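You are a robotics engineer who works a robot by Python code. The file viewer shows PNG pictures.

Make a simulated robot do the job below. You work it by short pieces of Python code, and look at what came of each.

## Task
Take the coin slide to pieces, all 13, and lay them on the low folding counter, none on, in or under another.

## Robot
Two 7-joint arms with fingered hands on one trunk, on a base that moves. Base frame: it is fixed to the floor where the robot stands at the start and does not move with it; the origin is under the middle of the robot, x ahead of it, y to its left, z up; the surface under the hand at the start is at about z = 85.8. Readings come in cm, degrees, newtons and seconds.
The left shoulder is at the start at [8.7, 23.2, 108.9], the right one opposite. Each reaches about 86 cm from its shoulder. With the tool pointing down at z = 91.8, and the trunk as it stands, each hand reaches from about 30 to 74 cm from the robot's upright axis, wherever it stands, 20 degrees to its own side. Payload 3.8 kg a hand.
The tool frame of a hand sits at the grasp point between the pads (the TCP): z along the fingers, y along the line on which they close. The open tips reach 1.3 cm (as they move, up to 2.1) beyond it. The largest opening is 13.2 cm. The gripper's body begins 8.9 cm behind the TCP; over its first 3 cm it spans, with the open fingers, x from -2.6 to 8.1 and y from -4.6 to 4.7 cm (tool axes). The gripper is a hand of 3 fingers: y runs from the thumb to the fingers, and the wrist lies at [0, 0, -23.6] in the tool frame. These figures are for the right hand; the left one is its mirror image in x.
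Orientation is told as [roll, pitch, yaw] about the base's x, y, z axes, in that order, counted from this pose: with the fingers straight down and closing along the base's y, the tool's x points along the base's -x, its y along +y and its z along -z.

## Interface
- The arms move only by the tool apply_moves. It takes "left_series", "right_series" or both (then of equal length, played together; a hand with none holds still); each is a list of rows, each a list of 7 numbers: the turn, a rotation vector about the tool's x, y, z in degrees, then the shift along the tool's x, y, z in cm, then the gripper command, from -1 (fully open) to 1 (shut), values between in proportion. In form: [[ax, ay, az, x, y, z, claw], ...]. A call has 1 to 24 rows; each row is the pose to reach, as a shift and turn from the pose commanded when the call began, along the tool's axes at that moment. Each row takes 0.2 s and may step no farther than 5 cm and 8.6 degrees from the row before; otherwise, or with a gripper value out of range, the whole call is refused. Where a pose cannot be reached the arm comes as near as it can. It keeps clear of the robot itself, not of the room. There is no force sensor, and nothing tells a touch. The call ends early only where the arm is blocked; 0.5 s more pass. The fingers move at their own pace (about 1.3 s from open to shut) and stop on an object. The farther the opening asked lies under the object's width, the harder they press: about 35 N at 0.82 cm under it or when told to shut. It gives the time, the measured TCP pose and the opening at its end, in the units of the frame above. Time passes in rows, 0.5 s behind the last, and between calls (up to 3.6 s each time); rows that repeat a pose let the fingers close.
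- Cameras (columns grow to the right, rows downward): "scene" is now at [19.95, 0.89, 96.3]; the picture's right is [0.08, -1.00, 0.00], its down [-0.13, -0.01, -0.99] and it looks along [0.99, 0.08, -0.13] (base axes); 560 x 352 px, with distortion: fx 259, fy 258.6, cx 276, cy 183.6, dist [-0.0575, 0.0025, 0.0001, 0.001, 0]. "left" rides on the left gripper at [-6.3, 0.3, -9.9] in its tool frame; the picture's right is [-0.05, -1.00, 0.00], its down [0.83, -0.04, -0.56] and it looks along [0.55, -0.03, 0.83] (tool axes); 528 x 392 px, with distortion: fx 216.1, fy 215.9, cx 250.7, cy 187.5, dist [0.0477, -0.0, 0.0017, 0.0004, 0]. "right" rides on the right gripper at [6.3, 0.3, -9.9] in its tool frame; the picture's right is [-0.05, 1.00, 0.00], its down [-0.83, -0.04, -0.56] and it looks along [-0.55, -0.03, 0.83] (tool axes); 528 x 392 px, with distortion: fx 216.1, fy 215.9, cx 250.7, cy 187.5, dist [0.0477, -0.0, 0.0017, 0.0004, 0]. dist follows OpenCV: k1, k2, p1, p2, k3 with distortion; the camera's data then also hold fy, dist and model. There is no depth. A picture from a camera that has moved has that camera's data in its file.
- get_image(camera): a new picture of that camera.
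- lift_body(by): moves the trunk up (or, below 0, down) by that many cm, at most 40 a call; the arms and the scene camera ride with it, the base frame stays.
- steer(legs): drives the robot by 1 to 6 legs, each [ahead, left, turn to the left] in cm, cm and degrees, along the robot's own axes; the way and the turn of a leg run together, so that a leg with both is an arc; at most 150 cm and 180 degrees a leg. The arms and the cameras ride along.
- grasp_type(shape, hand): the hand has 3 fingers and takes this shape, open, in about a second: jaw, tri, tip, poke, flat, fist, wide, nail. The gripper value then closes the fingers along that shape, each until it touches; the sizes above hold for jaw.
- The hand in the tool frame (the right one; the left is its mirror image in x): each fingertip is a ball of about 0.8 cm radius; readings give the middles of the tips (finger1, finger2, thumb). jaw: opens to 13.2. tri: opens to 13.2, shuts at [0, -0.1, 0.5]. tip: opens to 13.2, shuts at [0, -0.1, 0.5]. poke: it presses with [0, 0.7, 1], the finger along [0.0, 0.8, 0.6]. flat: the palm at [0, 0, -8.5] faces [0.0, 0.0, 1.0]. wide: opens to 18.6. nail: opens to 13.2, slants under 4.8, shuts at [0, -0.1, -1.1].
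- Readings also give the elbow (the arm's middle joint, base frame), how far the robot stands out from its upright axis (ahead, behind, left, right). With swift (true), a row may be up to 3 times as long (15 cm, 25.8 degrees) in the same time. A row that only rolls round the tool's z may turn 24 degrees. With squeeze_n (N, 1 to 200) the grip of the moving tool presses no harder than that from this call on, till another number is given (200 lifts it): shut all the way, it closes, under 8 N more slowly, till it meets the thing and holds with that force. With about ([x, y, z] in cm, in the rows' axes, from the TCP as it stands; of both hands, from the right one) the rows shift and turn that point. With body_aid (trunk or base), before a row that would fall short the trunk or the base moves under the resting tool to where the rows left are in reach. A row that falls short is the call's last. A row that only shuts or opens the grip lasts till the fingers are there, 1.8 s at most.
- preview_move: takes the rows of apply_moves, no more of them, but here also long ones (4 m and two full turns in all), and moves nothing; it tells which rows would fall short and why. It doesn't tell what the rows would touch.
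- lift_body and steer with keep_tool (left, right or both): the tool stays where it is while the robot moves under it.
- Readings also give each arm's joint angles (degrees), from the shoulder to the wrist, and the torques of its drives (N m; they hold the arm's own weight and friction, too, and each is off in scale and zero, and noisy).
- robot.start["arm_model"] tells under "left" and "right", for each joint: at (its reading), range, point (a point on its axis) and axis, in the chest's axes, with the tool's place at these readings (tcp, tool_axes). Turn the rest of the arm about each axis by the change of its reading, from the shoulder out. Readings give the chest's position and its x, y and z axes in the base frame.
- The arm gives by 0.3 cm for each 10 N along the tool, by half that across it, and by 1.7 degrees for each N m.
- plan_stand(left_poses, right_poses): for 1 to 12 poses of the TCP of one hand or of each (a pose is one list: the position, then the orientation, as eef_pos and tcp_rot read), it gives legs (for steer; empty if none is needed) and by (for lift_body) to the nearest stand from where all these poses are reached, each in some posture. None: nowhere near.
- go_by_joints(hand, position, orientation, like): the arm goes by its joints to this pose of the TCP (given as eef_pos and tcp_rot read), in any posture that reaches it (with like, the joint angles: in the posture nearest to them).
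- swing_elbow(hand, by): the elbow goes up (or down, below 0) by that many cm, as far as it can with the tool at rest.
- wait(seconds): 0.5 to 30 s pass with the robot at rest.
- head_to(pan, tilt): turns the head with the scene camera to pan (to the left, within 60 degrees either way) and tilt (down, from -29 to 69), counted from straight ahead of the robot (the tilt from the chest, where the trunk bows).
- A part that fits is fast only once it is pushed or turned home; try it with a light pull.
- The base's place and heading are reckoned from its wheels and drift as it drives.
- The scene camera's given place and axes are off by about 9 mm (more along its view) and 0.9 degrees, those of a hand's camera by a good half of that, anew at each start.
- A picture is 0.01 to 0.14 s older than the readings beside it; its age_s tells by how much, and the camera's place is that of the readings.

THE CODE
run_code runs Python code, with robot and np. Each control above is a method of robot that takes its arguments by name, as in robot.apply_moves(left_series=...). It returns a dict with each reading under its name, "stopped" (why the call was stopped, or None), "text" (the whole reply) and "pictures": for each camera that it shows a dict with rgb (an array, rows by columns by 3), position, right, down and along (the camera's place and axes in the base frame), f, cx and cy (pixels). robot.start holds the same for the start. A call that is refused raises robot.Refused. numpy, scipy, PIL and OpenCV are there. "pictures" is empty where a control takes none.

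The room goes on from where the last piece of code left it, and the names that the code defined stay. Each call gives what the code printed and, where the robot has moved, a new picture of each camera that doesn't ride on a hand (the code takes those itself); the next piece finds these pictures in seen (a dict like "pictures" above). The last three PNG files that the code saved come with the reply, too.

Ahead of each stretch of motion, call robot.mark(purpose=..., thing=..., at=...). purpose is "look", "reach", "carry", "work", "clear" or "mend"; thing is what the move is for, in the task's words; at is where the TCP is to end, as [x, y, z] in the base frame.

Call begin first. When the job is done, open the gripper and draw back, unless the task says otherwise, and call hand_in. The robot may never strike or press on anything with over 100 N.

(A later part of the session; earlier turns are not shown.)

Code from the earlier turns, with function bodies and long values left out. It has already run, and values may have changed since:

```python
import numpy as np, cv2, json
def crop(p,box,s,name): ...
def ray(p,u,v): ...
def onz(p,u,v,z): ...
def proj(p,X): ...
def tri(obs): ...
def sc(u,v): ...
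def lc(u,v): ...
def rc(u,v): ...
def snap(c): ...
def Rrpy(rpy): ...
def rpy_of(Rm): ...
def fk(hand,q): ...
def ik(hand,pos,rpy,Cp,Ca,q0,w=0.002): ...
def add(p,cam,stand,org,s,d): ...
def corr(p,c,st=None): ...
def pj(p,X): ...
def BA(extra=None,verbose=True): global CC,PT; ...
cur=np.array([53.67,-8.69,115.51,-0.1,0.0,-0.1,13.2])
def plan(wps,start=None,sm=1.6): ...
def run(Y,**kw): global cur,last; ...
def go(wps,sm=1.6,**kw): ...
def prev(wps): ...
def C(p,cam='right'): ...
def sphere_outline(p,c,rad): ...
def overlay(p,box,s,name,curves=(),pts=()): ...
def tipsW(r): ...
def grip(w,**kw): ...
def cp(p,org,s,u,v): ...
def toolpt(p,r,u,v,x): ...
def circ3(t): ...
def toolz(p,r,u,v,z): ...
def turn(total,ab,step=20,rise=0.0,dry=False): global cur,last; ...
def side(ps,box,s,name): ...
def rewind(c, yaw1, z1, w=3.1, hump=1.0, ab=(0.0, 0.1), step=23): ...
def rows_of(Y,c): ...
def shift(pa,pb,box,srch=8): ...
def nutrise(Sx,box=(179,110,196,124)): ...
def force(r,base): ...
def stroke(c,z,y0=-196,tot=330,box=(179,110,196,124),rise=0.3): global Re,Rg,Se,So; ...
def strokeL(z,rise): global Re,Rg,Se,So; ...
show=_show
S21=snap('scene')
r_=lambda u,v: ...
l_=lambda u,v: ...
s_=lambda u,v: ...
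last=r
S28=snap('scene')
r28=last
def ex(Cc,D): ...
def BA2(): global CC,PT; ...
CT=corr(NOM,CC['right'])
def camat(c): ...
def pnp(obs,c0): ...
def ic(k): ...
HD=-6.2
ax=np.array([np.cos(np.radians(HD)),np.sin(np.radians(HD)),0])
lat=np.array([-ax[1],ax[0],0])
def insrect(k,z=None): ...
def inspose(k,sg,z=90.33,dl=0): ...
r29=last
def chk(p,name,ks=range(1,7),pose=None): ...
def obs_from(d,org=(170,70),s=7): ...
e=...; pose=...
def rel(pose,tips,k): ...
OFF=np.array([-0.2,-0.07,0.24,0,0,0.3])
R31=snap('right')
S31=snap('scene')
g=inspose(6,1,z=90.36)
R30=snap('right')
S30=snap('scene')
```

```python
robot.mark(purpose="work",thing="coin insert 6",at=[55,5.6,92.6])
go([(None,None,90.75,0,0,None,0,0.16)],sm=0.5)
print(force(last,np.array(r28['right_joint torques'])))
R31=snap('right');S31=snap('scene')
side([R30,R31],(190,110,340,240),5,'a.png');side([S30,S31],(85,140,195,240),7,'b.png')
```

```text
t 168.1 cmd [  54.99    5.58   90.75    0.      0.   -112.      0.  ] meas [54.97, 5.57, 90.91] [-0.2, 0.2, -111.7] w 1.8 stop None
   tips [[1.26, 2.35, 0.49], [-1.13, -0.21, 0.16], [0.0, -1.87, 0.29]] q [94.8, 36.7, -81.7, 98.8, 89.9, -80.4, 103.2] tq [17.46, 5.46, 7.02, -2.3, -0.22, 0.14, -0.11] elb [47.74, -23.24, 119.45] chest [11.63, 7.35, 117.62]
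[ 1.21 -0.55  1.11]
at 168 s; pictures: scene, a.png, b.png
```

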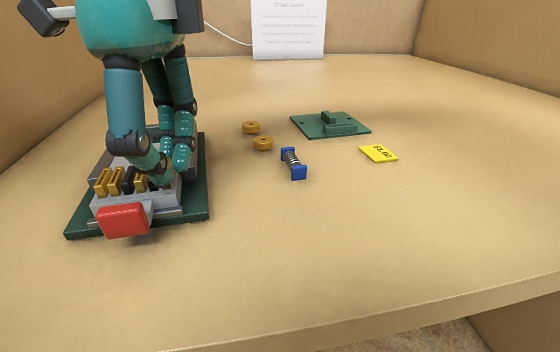

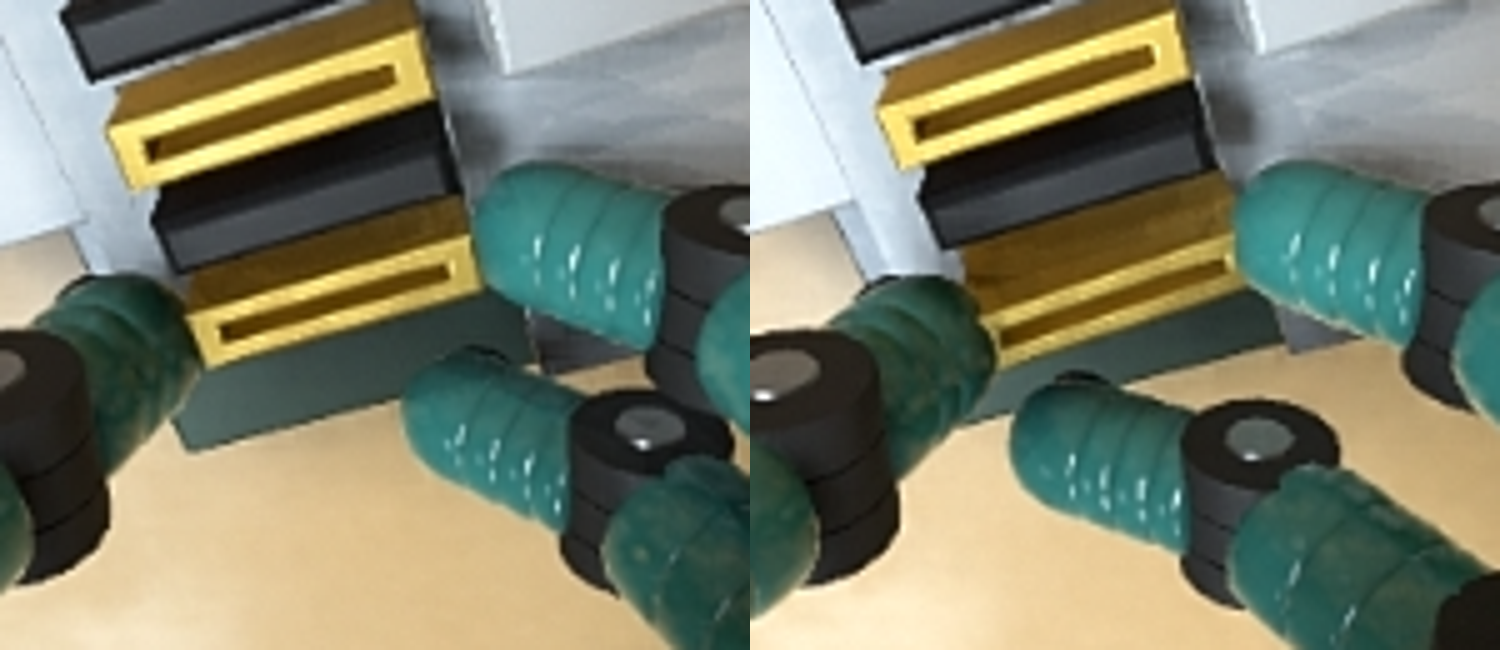

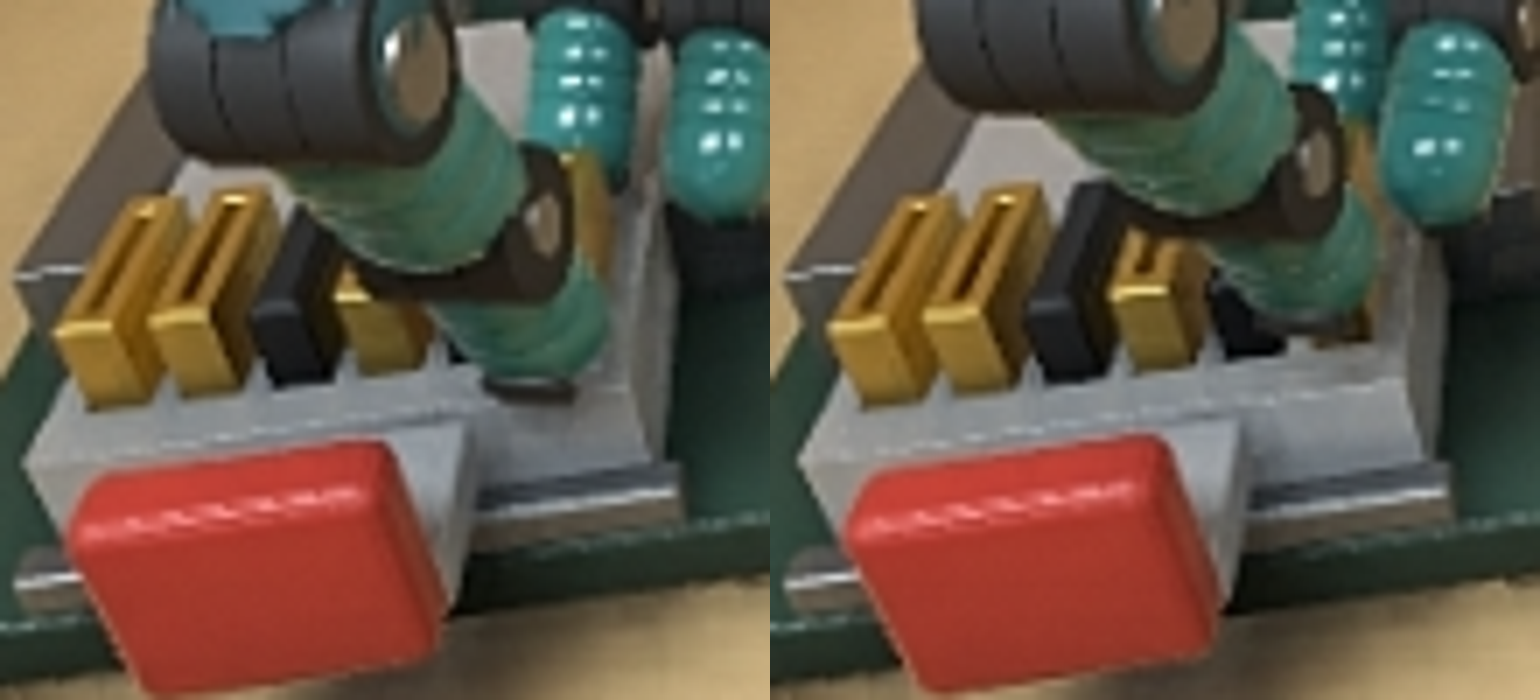

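```python
go([(None,None,92.8,0,0,None,0,0.55)],sm=1)
R32=snap('right');S32=snap('scene');r32=last
crop(R32,(170,70,350,240),7,'a.png');crop(S32,(80,120,220,240),8,'b.png')
```

```text
t 169.4 cmd [  54.99    5.58   92.8     0.      0.   -112.      0.  ] meas [54.85, 5.59, 92.88] [-0.2, 0.2, -111.7] w 1.8 stop None
   tips [[1.26, 2.35, 0.49], [-1.13, -0.21, 0.16], [0.0, -1.87, 0.29]] q [96.4, 37.6, -80.3, 99.4, 91.7, -82.1, 103.3] tq [17.11, 4.59, 7.24, -1.72, 0.13, 0.06, -0.03] elb [47.64, -23.47, 120.17] chest [11.64, 7.35, 117.62]
at 169 s; pictures: scene, a.png, b.png
```

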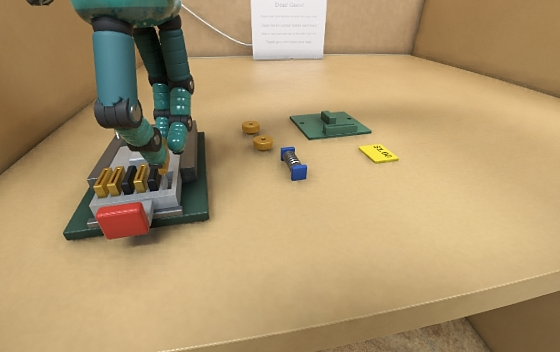

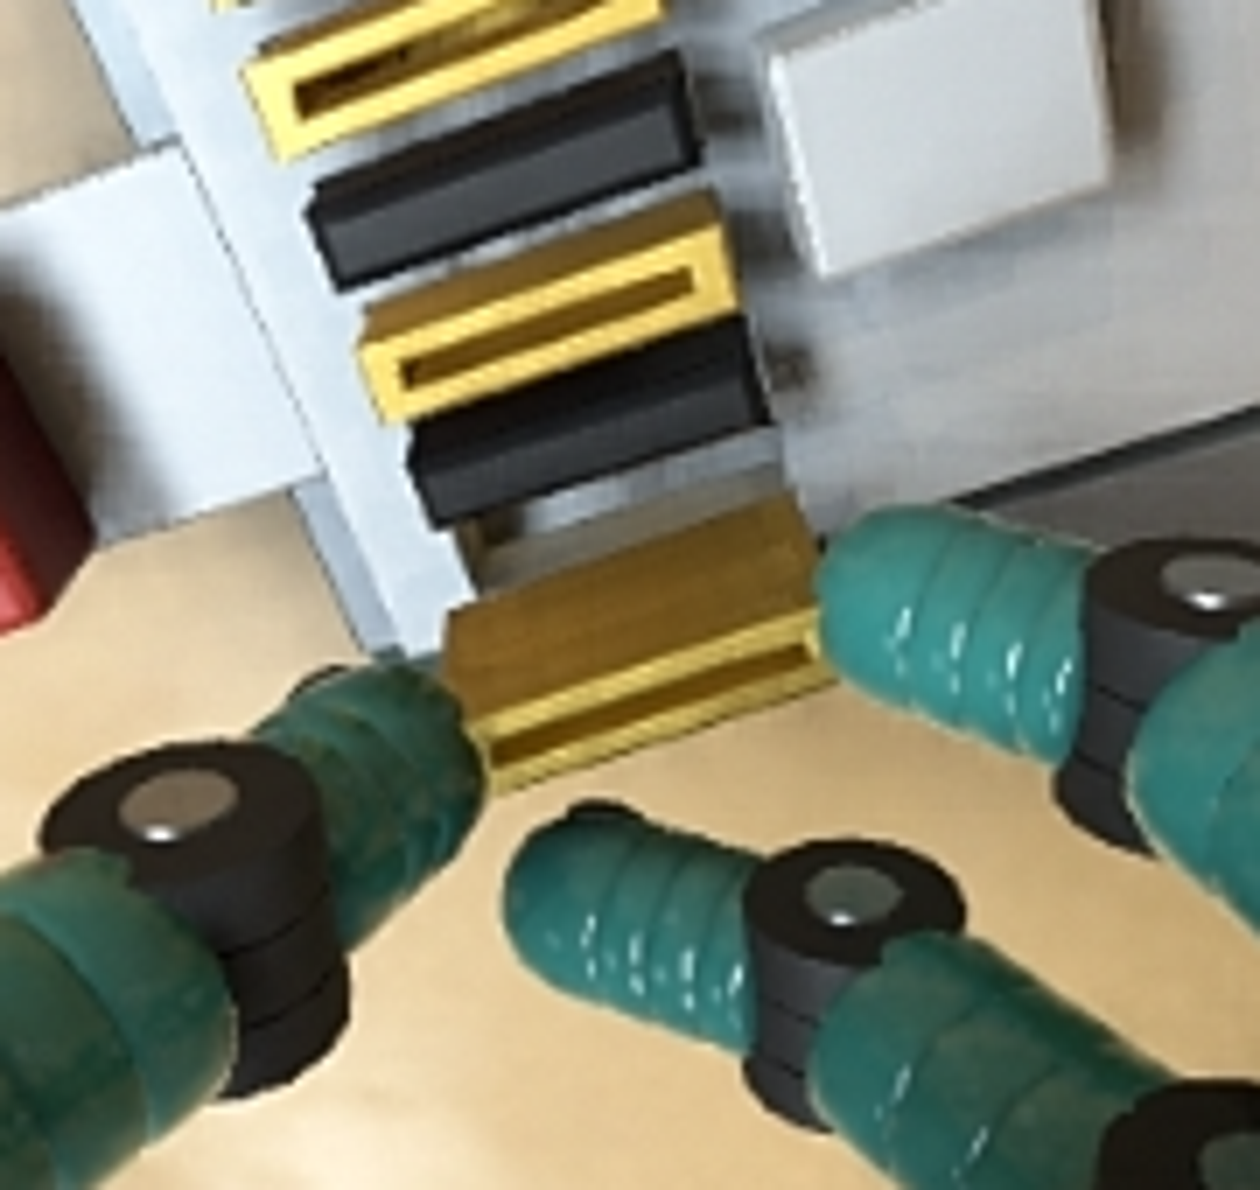

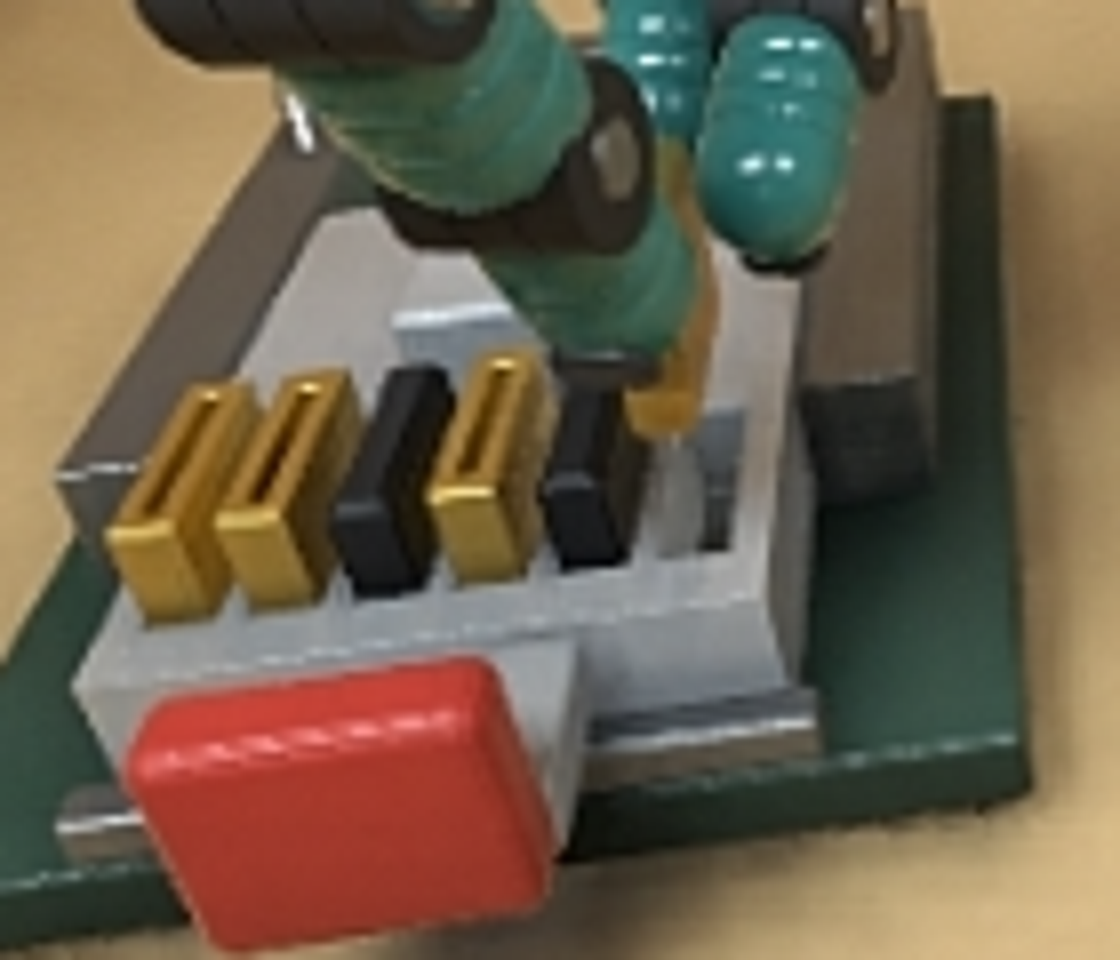

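```python
h=lambda u,v:cp(CT,(170,70),7,u,v)
for zt in (0.15,0.3):
    a=onz(*h(815,608),zt);b_=onz(*h(465,722),zt);print(a,b_)
    n=np.cross(a-b_,[0,0,1])
    for uv in [(792,492),(447,612)]:
        o,d=ray(*h(*uv));print('  bottom',o+d*((a-o)@n)/(d@n))
pose,e=pnp(obs_from(dict(i4FL=(358,348),i4FR=(390,425),i4BL=(722,222),i4BR=(742,310),i2FL=(243,62),i2FR=(283,164),kFL=(767,58),kFR=(822,280),kBR=(1110,177))),cur[:6]+OFF);print(pose-cur[:6],e)
for bx in [(100,150,200,200),(95,203,150,238),(150,205,212,226),(100,122,125,145),(185,150,200,182)]: print(shift(S28,S32,bx),shift(S21,S32,bx))
```

```text
[1.35 1.47 0.15] [ 0.52 -1.21  0.15]
  bottom [1.38 1.55 2.4 ]
  bottom [ 0.42 -1.53  2.37]
[1.28 1.49 0.3 ] [ 0.43 -1.22  0.3 ]
  bottom [1.31 1.57 2.59]
  bottom [ 0.33 -1.55  2.55]
[-0.35 -0.05  0.27  0.02  0.01  0.14] 0.39692916947331586
[ 0.25 -0.25  0.9 ] [0.25 0.5  0.82]
[ 0.88 -0.5   0.98] [1.   0.25 0.98]
[0.38 0.   0.99] [0.12 0.75 0.98]
[-5.12  7.5   0.72] [-5.5   8.    0.68]
[ 0.25 -0.12  0.97] [0.12 0.25 0.94]
at 169 s; pictures: none, as the robot has not moved
```

```python
def place_ins(xy,sg,name,via):
    p=np.r_[xy,0]-Rrpy(cur[3:6])@np.array([0.85*sg,0.1,0])
    robot.mark(purpose="carry",thing=name,at=[p[0],p[1],88.3])
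    go(via+[(p[0],p[1],90.3,0,0,None,0,2.6),(p[0],p[1],88.28,0,0,None,0,0.8)])
    return p
p=place_ins((48.5,-3.5),1,"coin insert 6",[(54.5,4.5,93.5,0,0,None,0,1.5),(49.5,-2.5,93,0,0,None,0,3)])
Rp=snap('right');Sp=snap('scene')
side([R32,Rp],(190,110,340,240),5,'a.png')
u,v=pj(C(Sp,'scene'),np.array([48.5,-3.5,87]))[0].astype(int);crop(Sp,(u-50,v-60,u+50,v+30),9,'b.png')
```

```text
t 171.9 cmd [  48.09   -4.25   88.28    0.      0.   -112.      0.  ] meas [48.05, -4.13, 88.52] [-0.1, 0.2, -111.7] w 1.64 stop None
   tips [[1.26, 2.35, 0.49], [-1.13, -0.21, 0.16], [0.09, -1.87, 0.45]] q [89.2, 54.8, -84.7, 123.0, 83.7, -76.4, 109.2] tq [12.98, 3.57, 5.35, -1.24, -0.01, 0.2, -0.04] elb [43.77, -32.67, 119.35] chest [11.75, 7.35, 117.65]
at 172 s; pictures: scene, a.png, b.png
```

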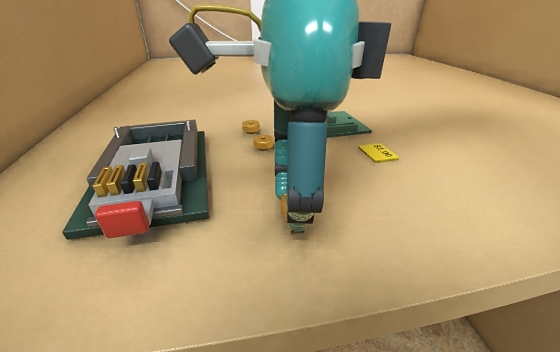

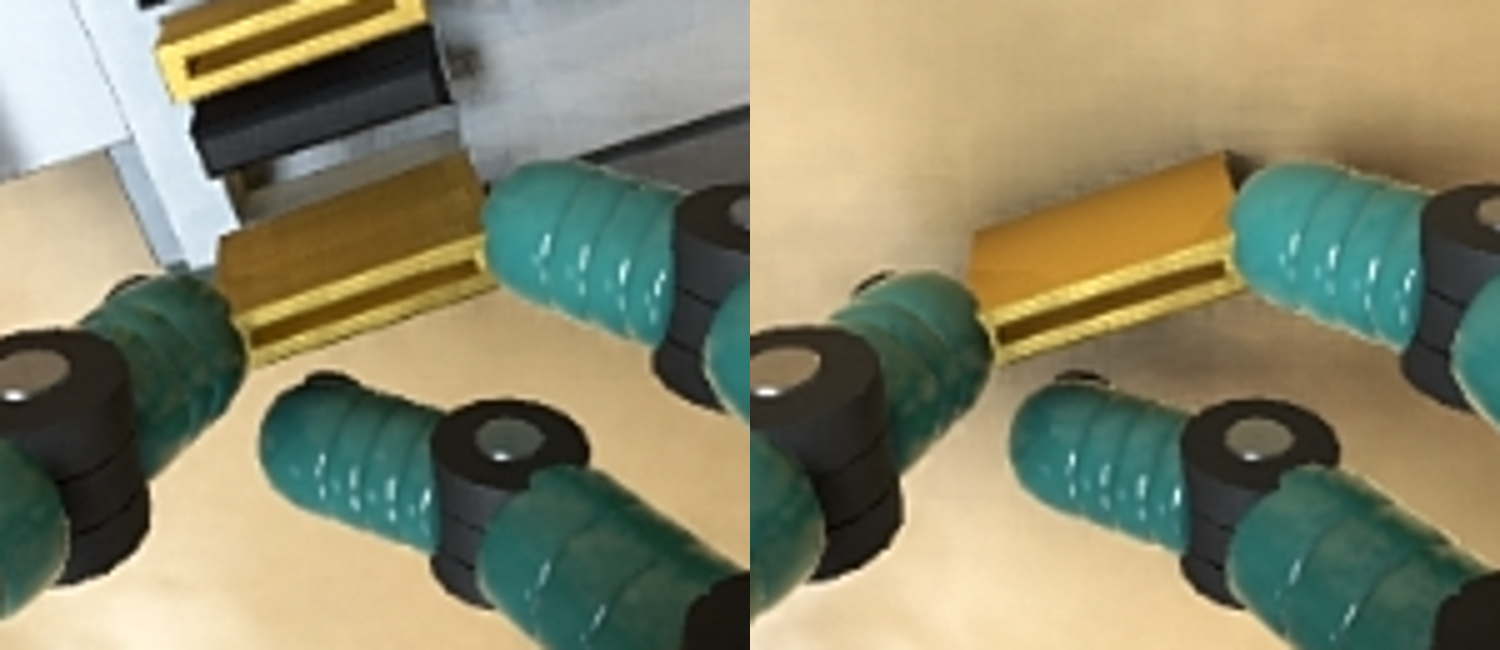

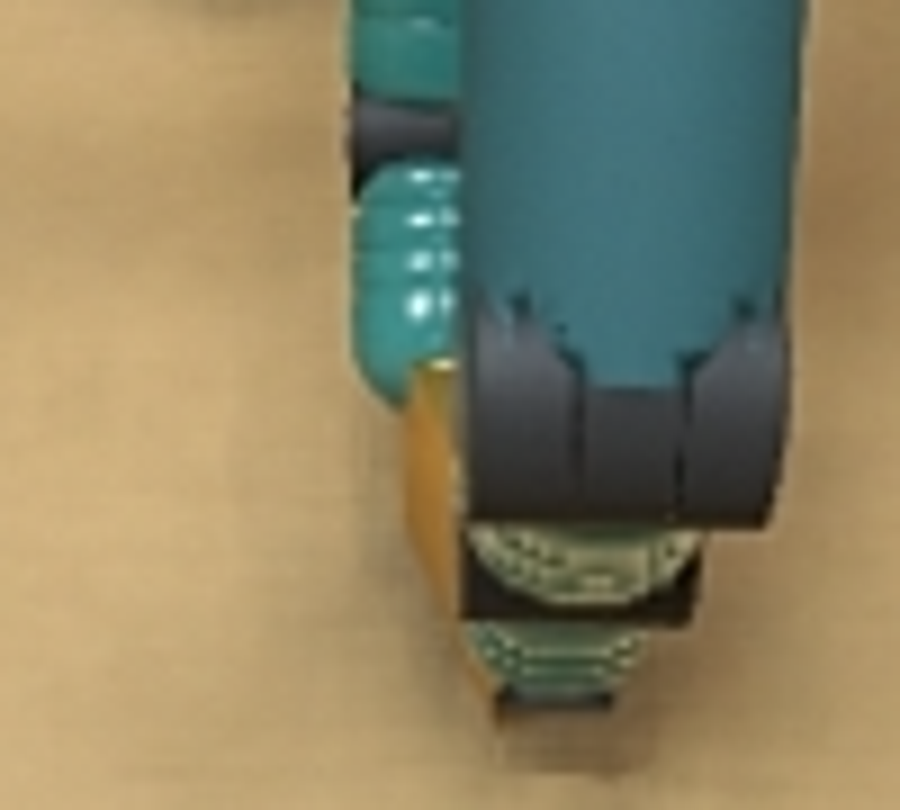

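```python
OFF=np.array([-0.33,-0.05,0.25,0,0,0.25])
def inspose(k,sg,z=90.42,dl=0,dy=0):
    yaw=HD-90-(15.5+dy)*sg;p=ic(k)+dl*lat-Rrpy([0,0,yaw])@np.array([0.6*sg,0.0,0]);p[2]=z
    return np.r_[p,0,0,yaw]-OFF
def release_and_go(g,name,nxt,w=3.9,zc=93.0):
    robot.mark(purpose="clear",thing=name,at=[cur[0],cur[1],91])
    grip(3.9)
    robot.mark(purpose="reach",thing=nxt,at=list(g[:3]))
    a=cur.copy();d=g[:2]-a[:2];d=d/np.linalg.norm(d)
    go([(a[0],a[1],90.6,0,0,a[5],3.9,1.6),(*(a[:2]+d*1.5),zc,0,0,a[5]+0.15*(g[5]-a[5]),w,3),(*(g[:2]-d*1.0),zc+0.3,0,0,g[5]-0.08*(g[5]-a[5]),w,3.5),(g[0],g[1],91.9,0,0,g[5],w,1.6),(*g,w,0.7)],sm=1.3)
g=inspose(5,1,dl=-0.05,dy=1.5);print(g)
release_and_go(g,"coin insert 6","blank insert 5")
R33=snap('right');S33=snap('scene');chk(R33,'a.png',range(1,6));crop(S33,(80,120,220,240),8,'b.png')
```

```text
[  55.19    6.62   90.17    0.      0.   -113.45]
t 173.4 cmd [  48.09   -4.25   88.28    0.      0.   -112.      3.9 ] meas [48.08, -4.09, 88.37] [-0.2, 0.2, -111.7] w 3.93 stop None
   tips [[1.25, 2.84, 0.57], [-1.19, 2.73, 0.43], [-0.04, -2.93, 0.42]] q [89.0, 54.7, -84.8, 122.9, 83.6, -76.3, 109.2] tq [14.42, 3.85, 6.46, -0.85, 0.09, 0.15, -0.06] elb [43.88, -32.98, 119.11] chest [11.74, 7.34, 117.65]
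t 175.9 cmd [  55.19    6.62   90.17    0.      0.   -113.45    3.9 ] meas [55.05, 6.66, 90.24] [-0.2, 0.1, -113.3] w 3.94 stop None
   tips [[1.25, 2.84, 0.57], [-1.19, 2.73, 0.43], [-0.04, -2.93, 0.42]] q [95.3, 34.7, -82.6, 96.9, 89.9, -79.8, 104.8] tq [16.34, 4.86, 6.37, -1.32, 0.07, 0.22, -0.02] elb [47.88, -22.09, 118.77] chest [11.61, 7.25, 117.76]
at 176 s; pictures: scene, a.png, b.png
```

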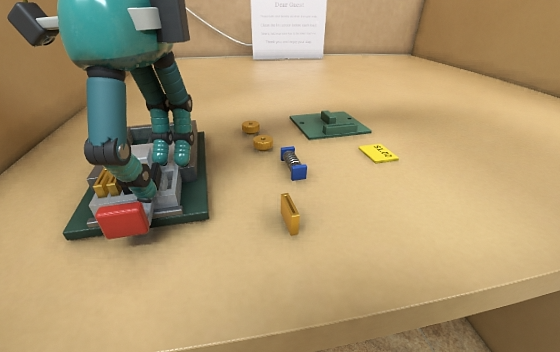

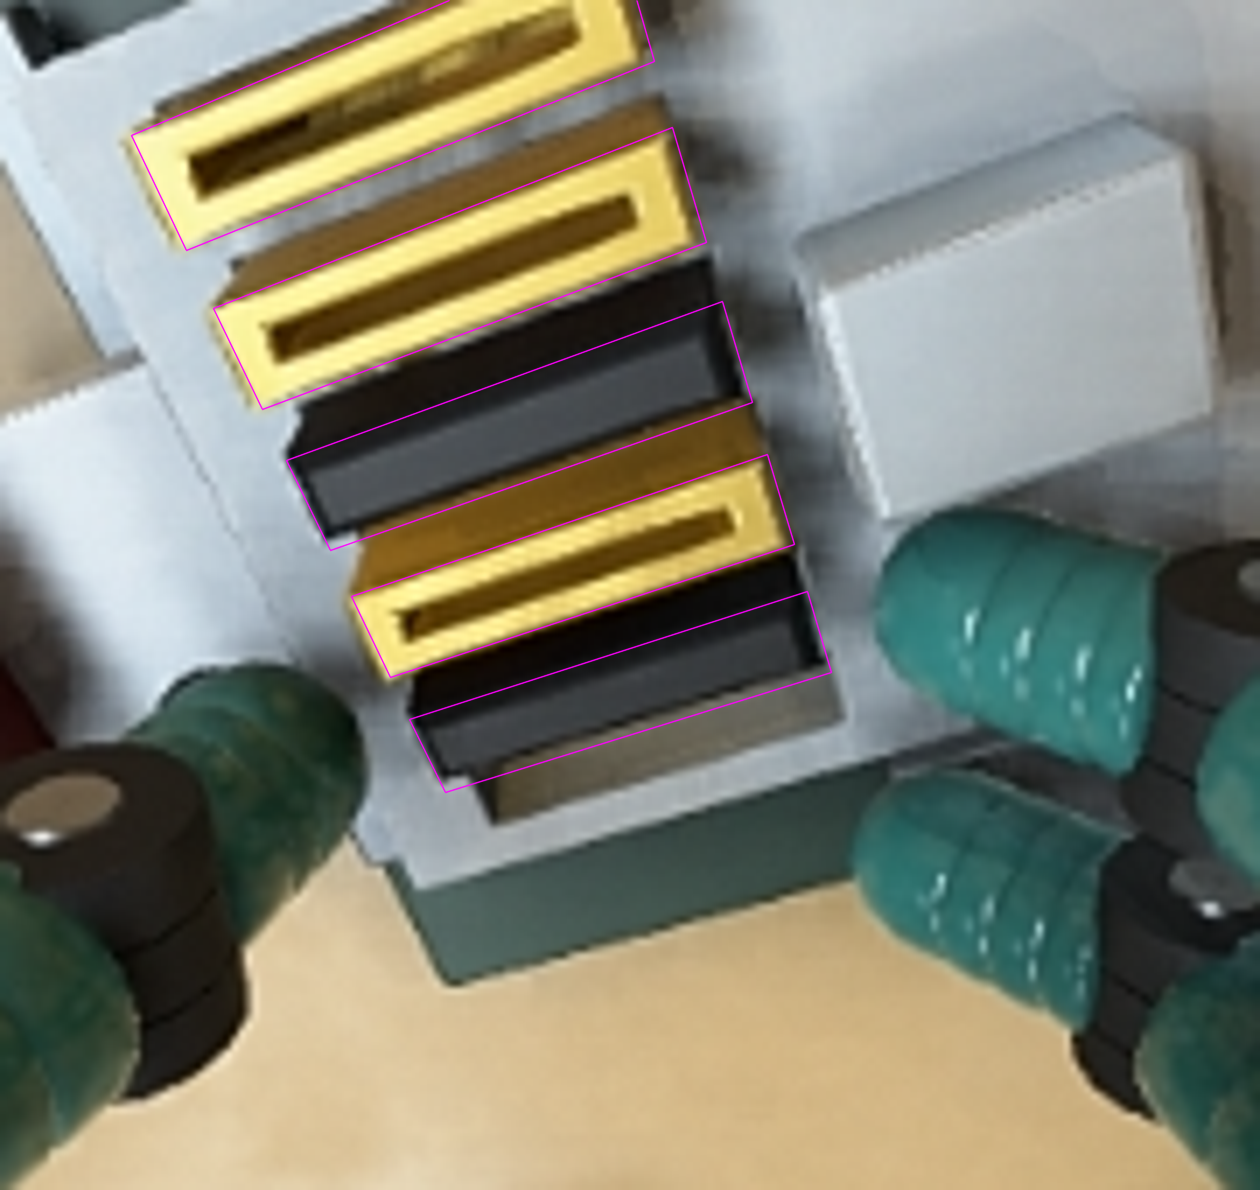

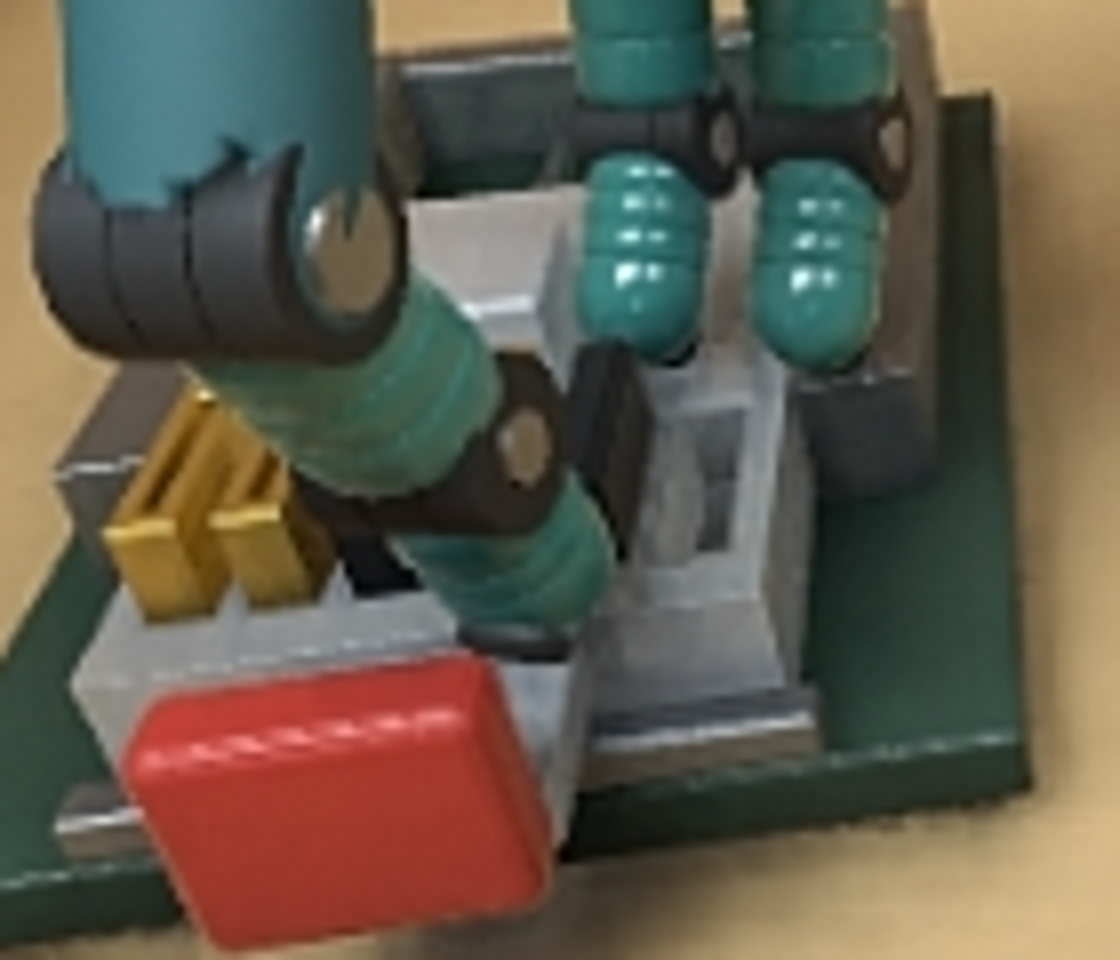

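```python
def pinch(sg,n=14,hold=3):
    y=cur.copy();y[6]=0;r=run([y]*(1+hold),squeeze_n=n)
    t=np.array(r['right_fingertips']);d=np.linalg.norm((t[0 if sg>0 else 1]-t[2])[:2]);print('tip distance',round(d,2));return d
d=pinch(1)
R34=snap('right');chk(R34,'a.png',range(1,6))
if 4.1<d<4.6:
    robot.mark(purpose="work",thing="blank insert 5",at=[cur[0],cur[1],92.6])
    go([(None,None,90.7,0,0,None,0,0.3),(None,None,92.6,0,0,None,0,0.6)],sm=1)
    R35=snap('right');S35=snap('scene');crop(R35,(170,70,350,240),7,'b.png');crop(S35,(80,120,220,240),8,'c.png')
```

```text
t 177.6 cmd [  55.19    6.62   90.17    0.      0.   -113.45    0.  ] meas [55.03, 6.65, 90.24] [-0.2, 0.1, -113.3] w 2.36 stop None
   tips [[1.21, 2.25, 0.45], [-1.18, 0.78, 0.61], [0.03, -2.51, 0.39]] q [95.3, 34.8, -82.6, 96.9, 89.8, -79.8, 104.8] tq [16.32, 4.17, 6.71, -1.7, 0.12, 0.05, -0.06] elb [47.88, -22.09, 118.77] chest [11.61, 7.26, 117.76]
tip distance 4.9
at 178 s; pictures: scene, a.png
```

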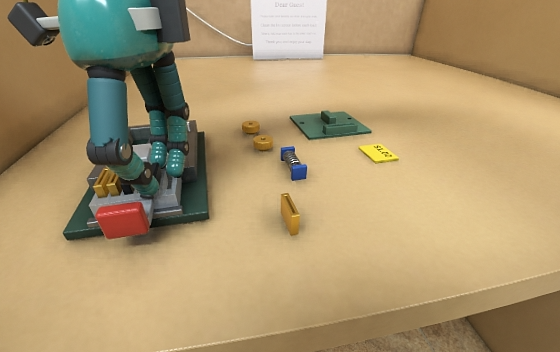

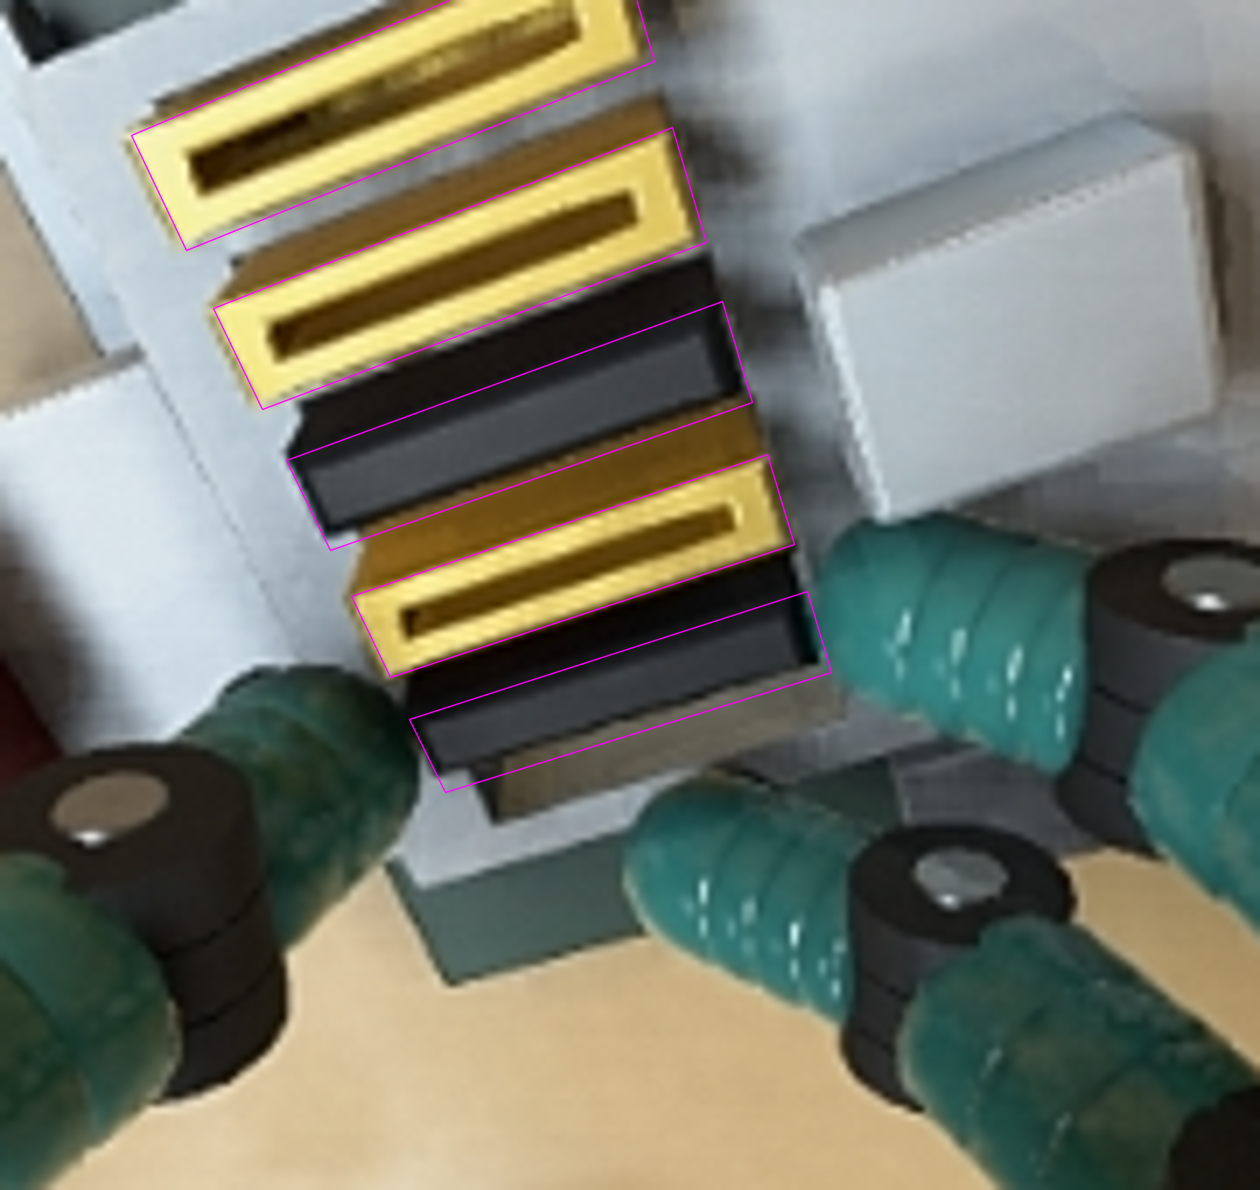

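```python
def tipd(r,sg):
    t=np.array(r['right_fingertips']);return np.linalg.norm((t[0 if sg>0 else 1]-t[2])[:2])
last=robot.wait(seconds=1.0);show(last);d=tipd(last,1);print(d)
R34=snap('right');chk(R34,'a.png',range(1,6))
if 4.1<d<4.6:
    robot.mark(purpose="work",thing="blank insert 5",at=[cur[0],cur[1],92.6])
    go([(None,None,90.7,0,0,None,0,0.3),(None,None,92.6,0,0,None,0,0.6)],sm=1)
    R35=snap('right');S35=snap('scene');crop(R35,(170,70,350,240),7,'b.png');crop(S35,(80,120,220,240),8,'c.png')
```

```text
t 178.6 cmd [  55.19    6.62   90.17    0.      0.   -113.45    0.  ] meas [54.93, 6.64, 90.29] [-0.2, 0.1, -113.3] w 1.95 stop None
   tips [[1.18, 2.23, 0.51], [-1.12, -0.37, 0.06], [0.05, -2.0, 0.33]] q [95.3, 34.8, -82.6, 97.0, 89.9, -79.8, 104.9] tq [16.92, 5.18, 6.71, -1.95, -0.25, 0.13, -0.05] elb [47.88, -22.09, 118.77] chest [11.59, 7.26, 117.76]
4.378333016114695
t 180.0 cmd [  55.19    6.62   92.6     0.      0.   -113.45    0.  ] meas [55.14, 6.79, 92.59] [-0.2, 0.1, -113.3] w 1.95 stop None
   tips [[1.18, 2.26, 0.62], [-1.12, -0.37, 0.06], [0.05, -2.0, 0.33]] q [97.1, 35.6, -80.8, 97.3, 91.9, -81.8, 104.8] tq [17.0, 4.11, 6.87, -2.14, 0.12, 0.06, -0.1] elb [47.9, -22.05, 120.61] chest [11.61, 7.26, 117.76]
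at 180 s; pictures: scene, a.png, b.png, c.png
```

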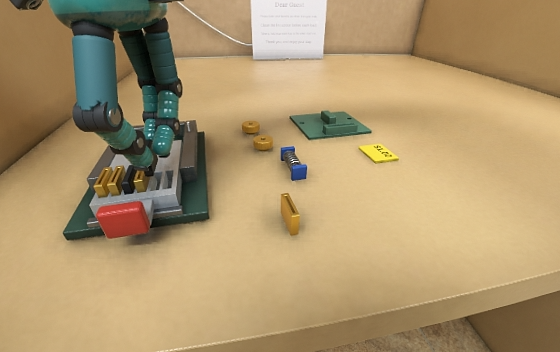

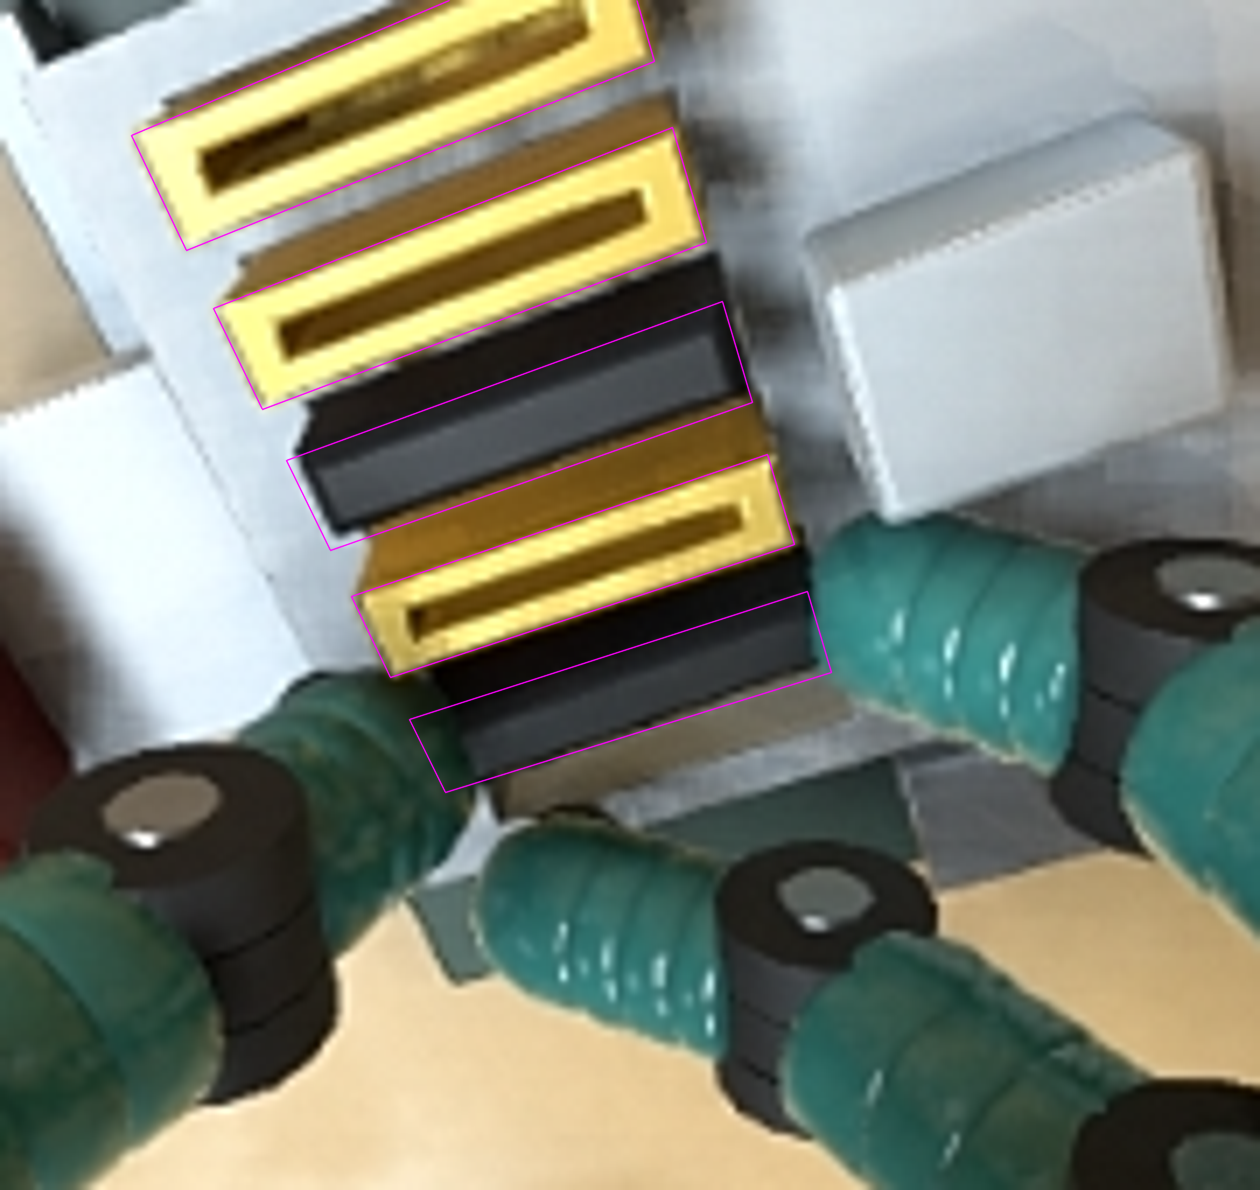

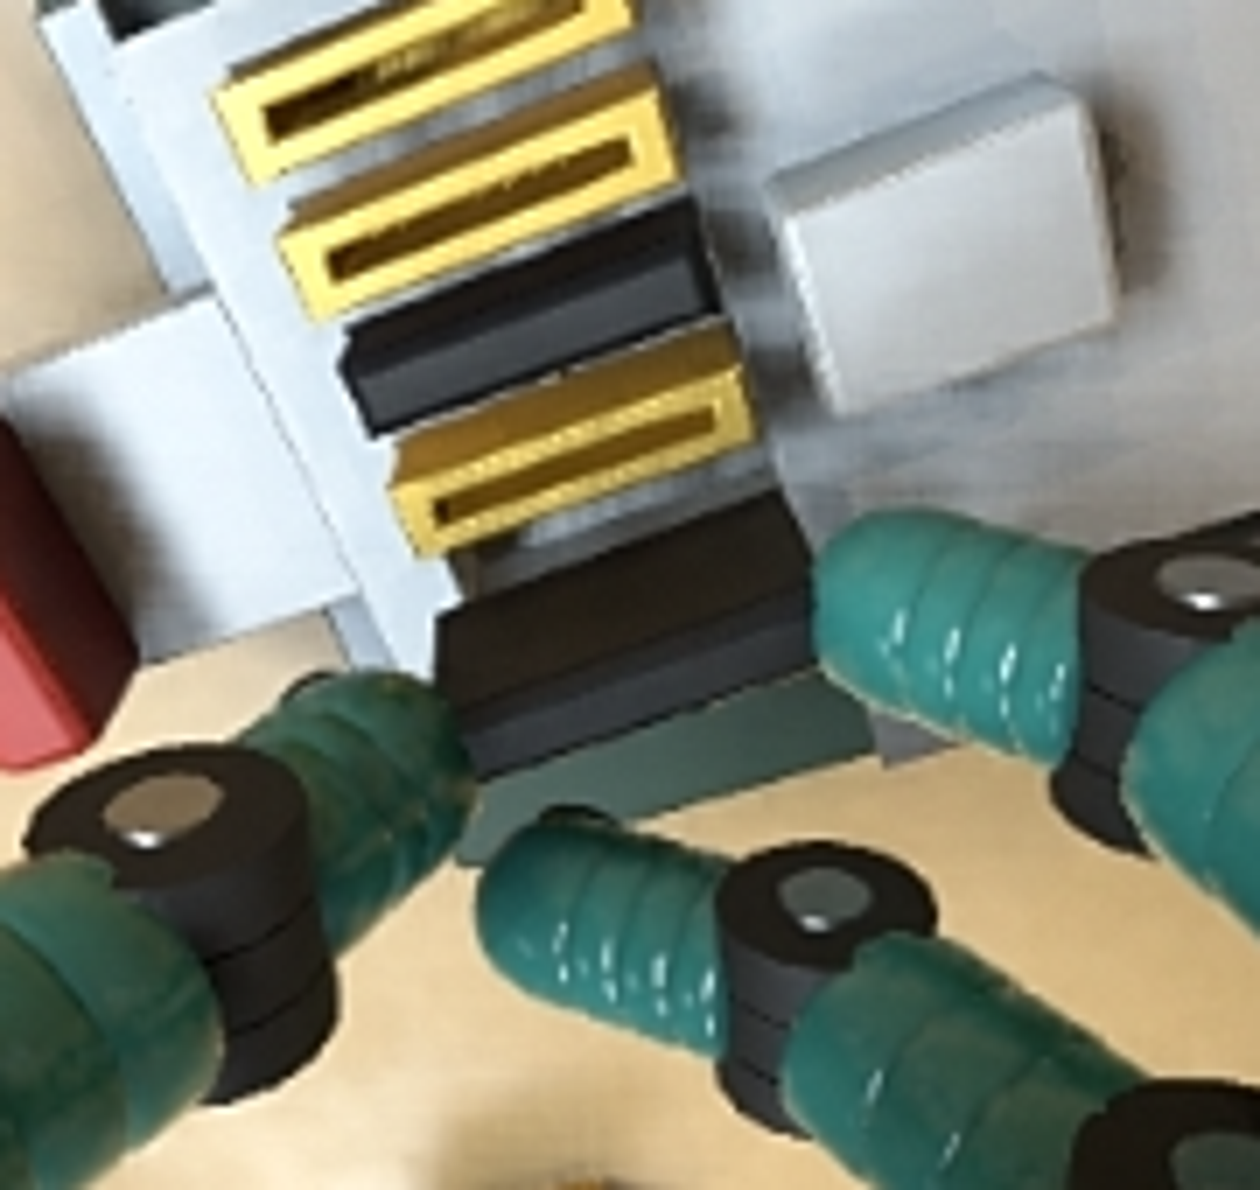

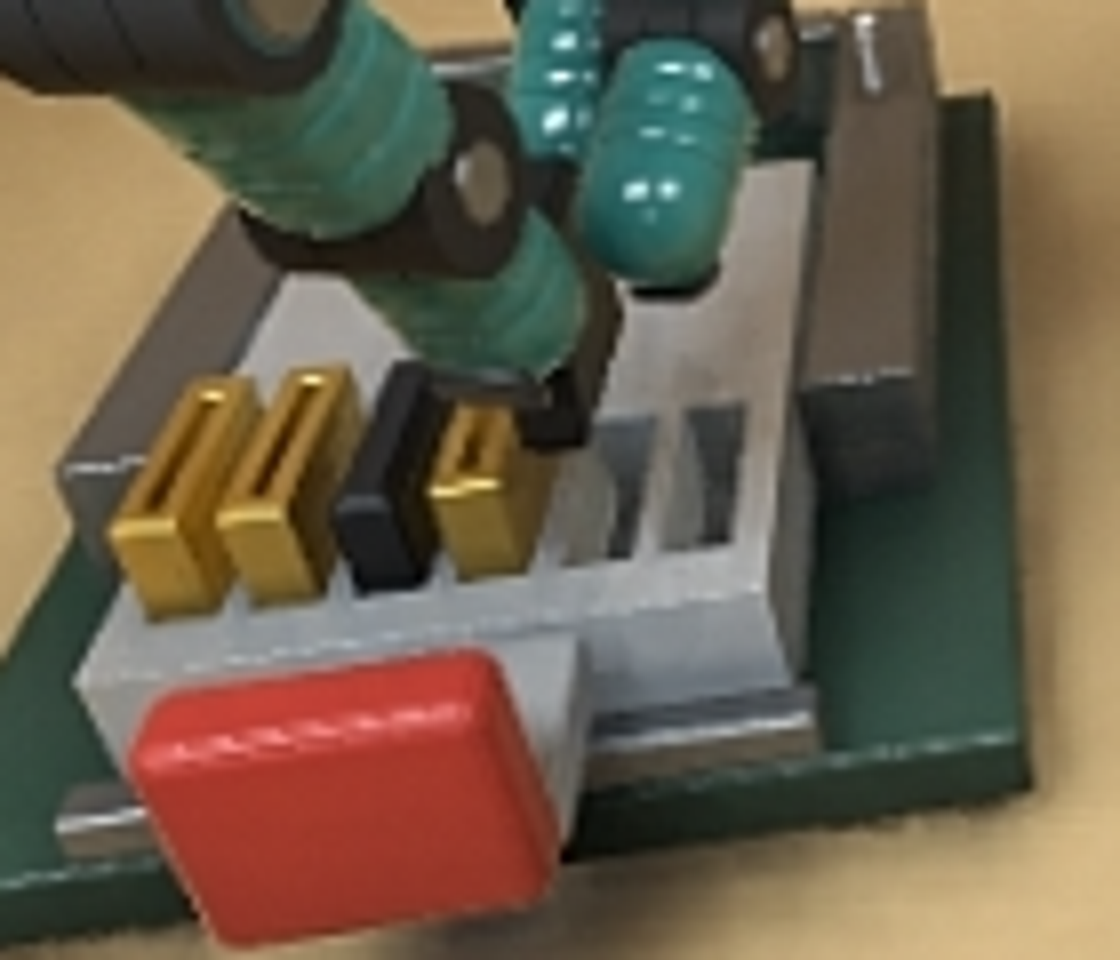

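```python
pose,e=pnp(obs_from(dict(i4FL=(388,485),i4FR=(420,560),i4BL=(738,362),i4BR=(757,438),i2FL=(279,237),i2FR=(315,324),i2BL=(658,83),i2BR=(681,181),i1FL=(210,93),i1FR=(253,190),kFL=(782,218),kFR=(838,418),kBR=(1120,318))),cur[:6]+OFF);print(pose-cur[:6],e)
OFF=np.array([0.7*(pose-cur[:6])[0]+0.3*-0.45,0.5*((pose-cur[:6])[1]-0.05),0.22,0,0,0.25]);print(OFF)
def place_ins(xy,sg,name,via,z=88.35):
    p=np.r_[xy,0]-Rrpy(cur[3:6])@np.array([0.7*sg,0.1,0])
    robot.mark(purpose="carry",thing=name,at=[p[0],p[1],z])
    go(via+[(p[0],p[1],90.5,0,0,None,0,2.6),(p[0],p[1],z,0,0,None,0,0.8)])
    return p
place_ins((48.2,-8.3),1,"blank insert 5",[(54.8,5.5,93.5,0,0,None,0,1.5),(48.6,-7.6,93,0,0,None,0,3.3)])
g=inspose(1,-1,z=90.38);print(g)
release_and_go(g,"blank insert 5","coin insert 1")
R36=snap('right');S36=snap('scene');chk(R36,'a.png',range(1,5));crop(S36,(60,120,200,240),8,'b.png')
```

```text
[-0.32  0.02  0.24  0.01 -0.01 -0.09] 0.3387507822239835
[-0.36 -0.02  0.22  0.    0.    0.25]
t 182.4 cmd [  47.83   -8.9    88.35    0.      0.   -113.45    0.  ] meas [47.75, -8.87, 88.49] [-0.2, 0.0, -113.3] w 1.88 stop None
   tips [[1.23, 2.23, 0.49], [-1.12, -0.37, 0.06], [0.05, -2.0, 0.33]] q [85.7, 63.2, -83.5, 126.3, 83.3, -76.0, 105.2] tq [12.86, 4.27, 5.69, -0.81, 0.0, 0.22, -0.02] elb [40.98, -37.27, 119.71] chest [11.62, 7.25, 117.75]
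[ 55.88  12.17  90.16   0.     0.   -80.95]
t 183.6 cmd [  47.83   -8.9    88.35    0.      0.   -113.45    3.9 ] meas [47.73, -8.85, 88.48] [-0.2, 0.1, -113.3] w 3.77 stop None
   tips [[1.18, 2.81, 0.64], [-1.23, 2.47, 0.52], [-0.07, -2.79, 0.43]] q [85.7, 63.2, -83.5, 126.3, 83.2, -76.0, 105.3] tq [13.5, 4.37, 6.19, -1.33, 0.06, 0.14, -0.1] elb [40.98, -37.27, 119.71] chest [11.62, 7.26, 117.75]
t 186.5 cmd [ 55.88  12.17  90.16   0.     0.   -80.95   3.9 ] meas [55.81, 12.32, 90.22] [0.1, 0.0, -81.1] w 3.84 stop None
   tips [[1.22, 2.67, 0.54], [-1.16, 2.64, 0.54], [-0.06, -2.8, 0.41]] q [97.0, 25.0, -81.5, 86.7, 89.9, -81.3, 72.5] tq [16.0, 3.76, 6.19, -1.14, 0.14, 0.29, -0.03] elb [48.31, -16.46, 118.38] chest [11.63, 7.24, 117.73]
at 187 s; pictures: scene, a.png, b.png
```

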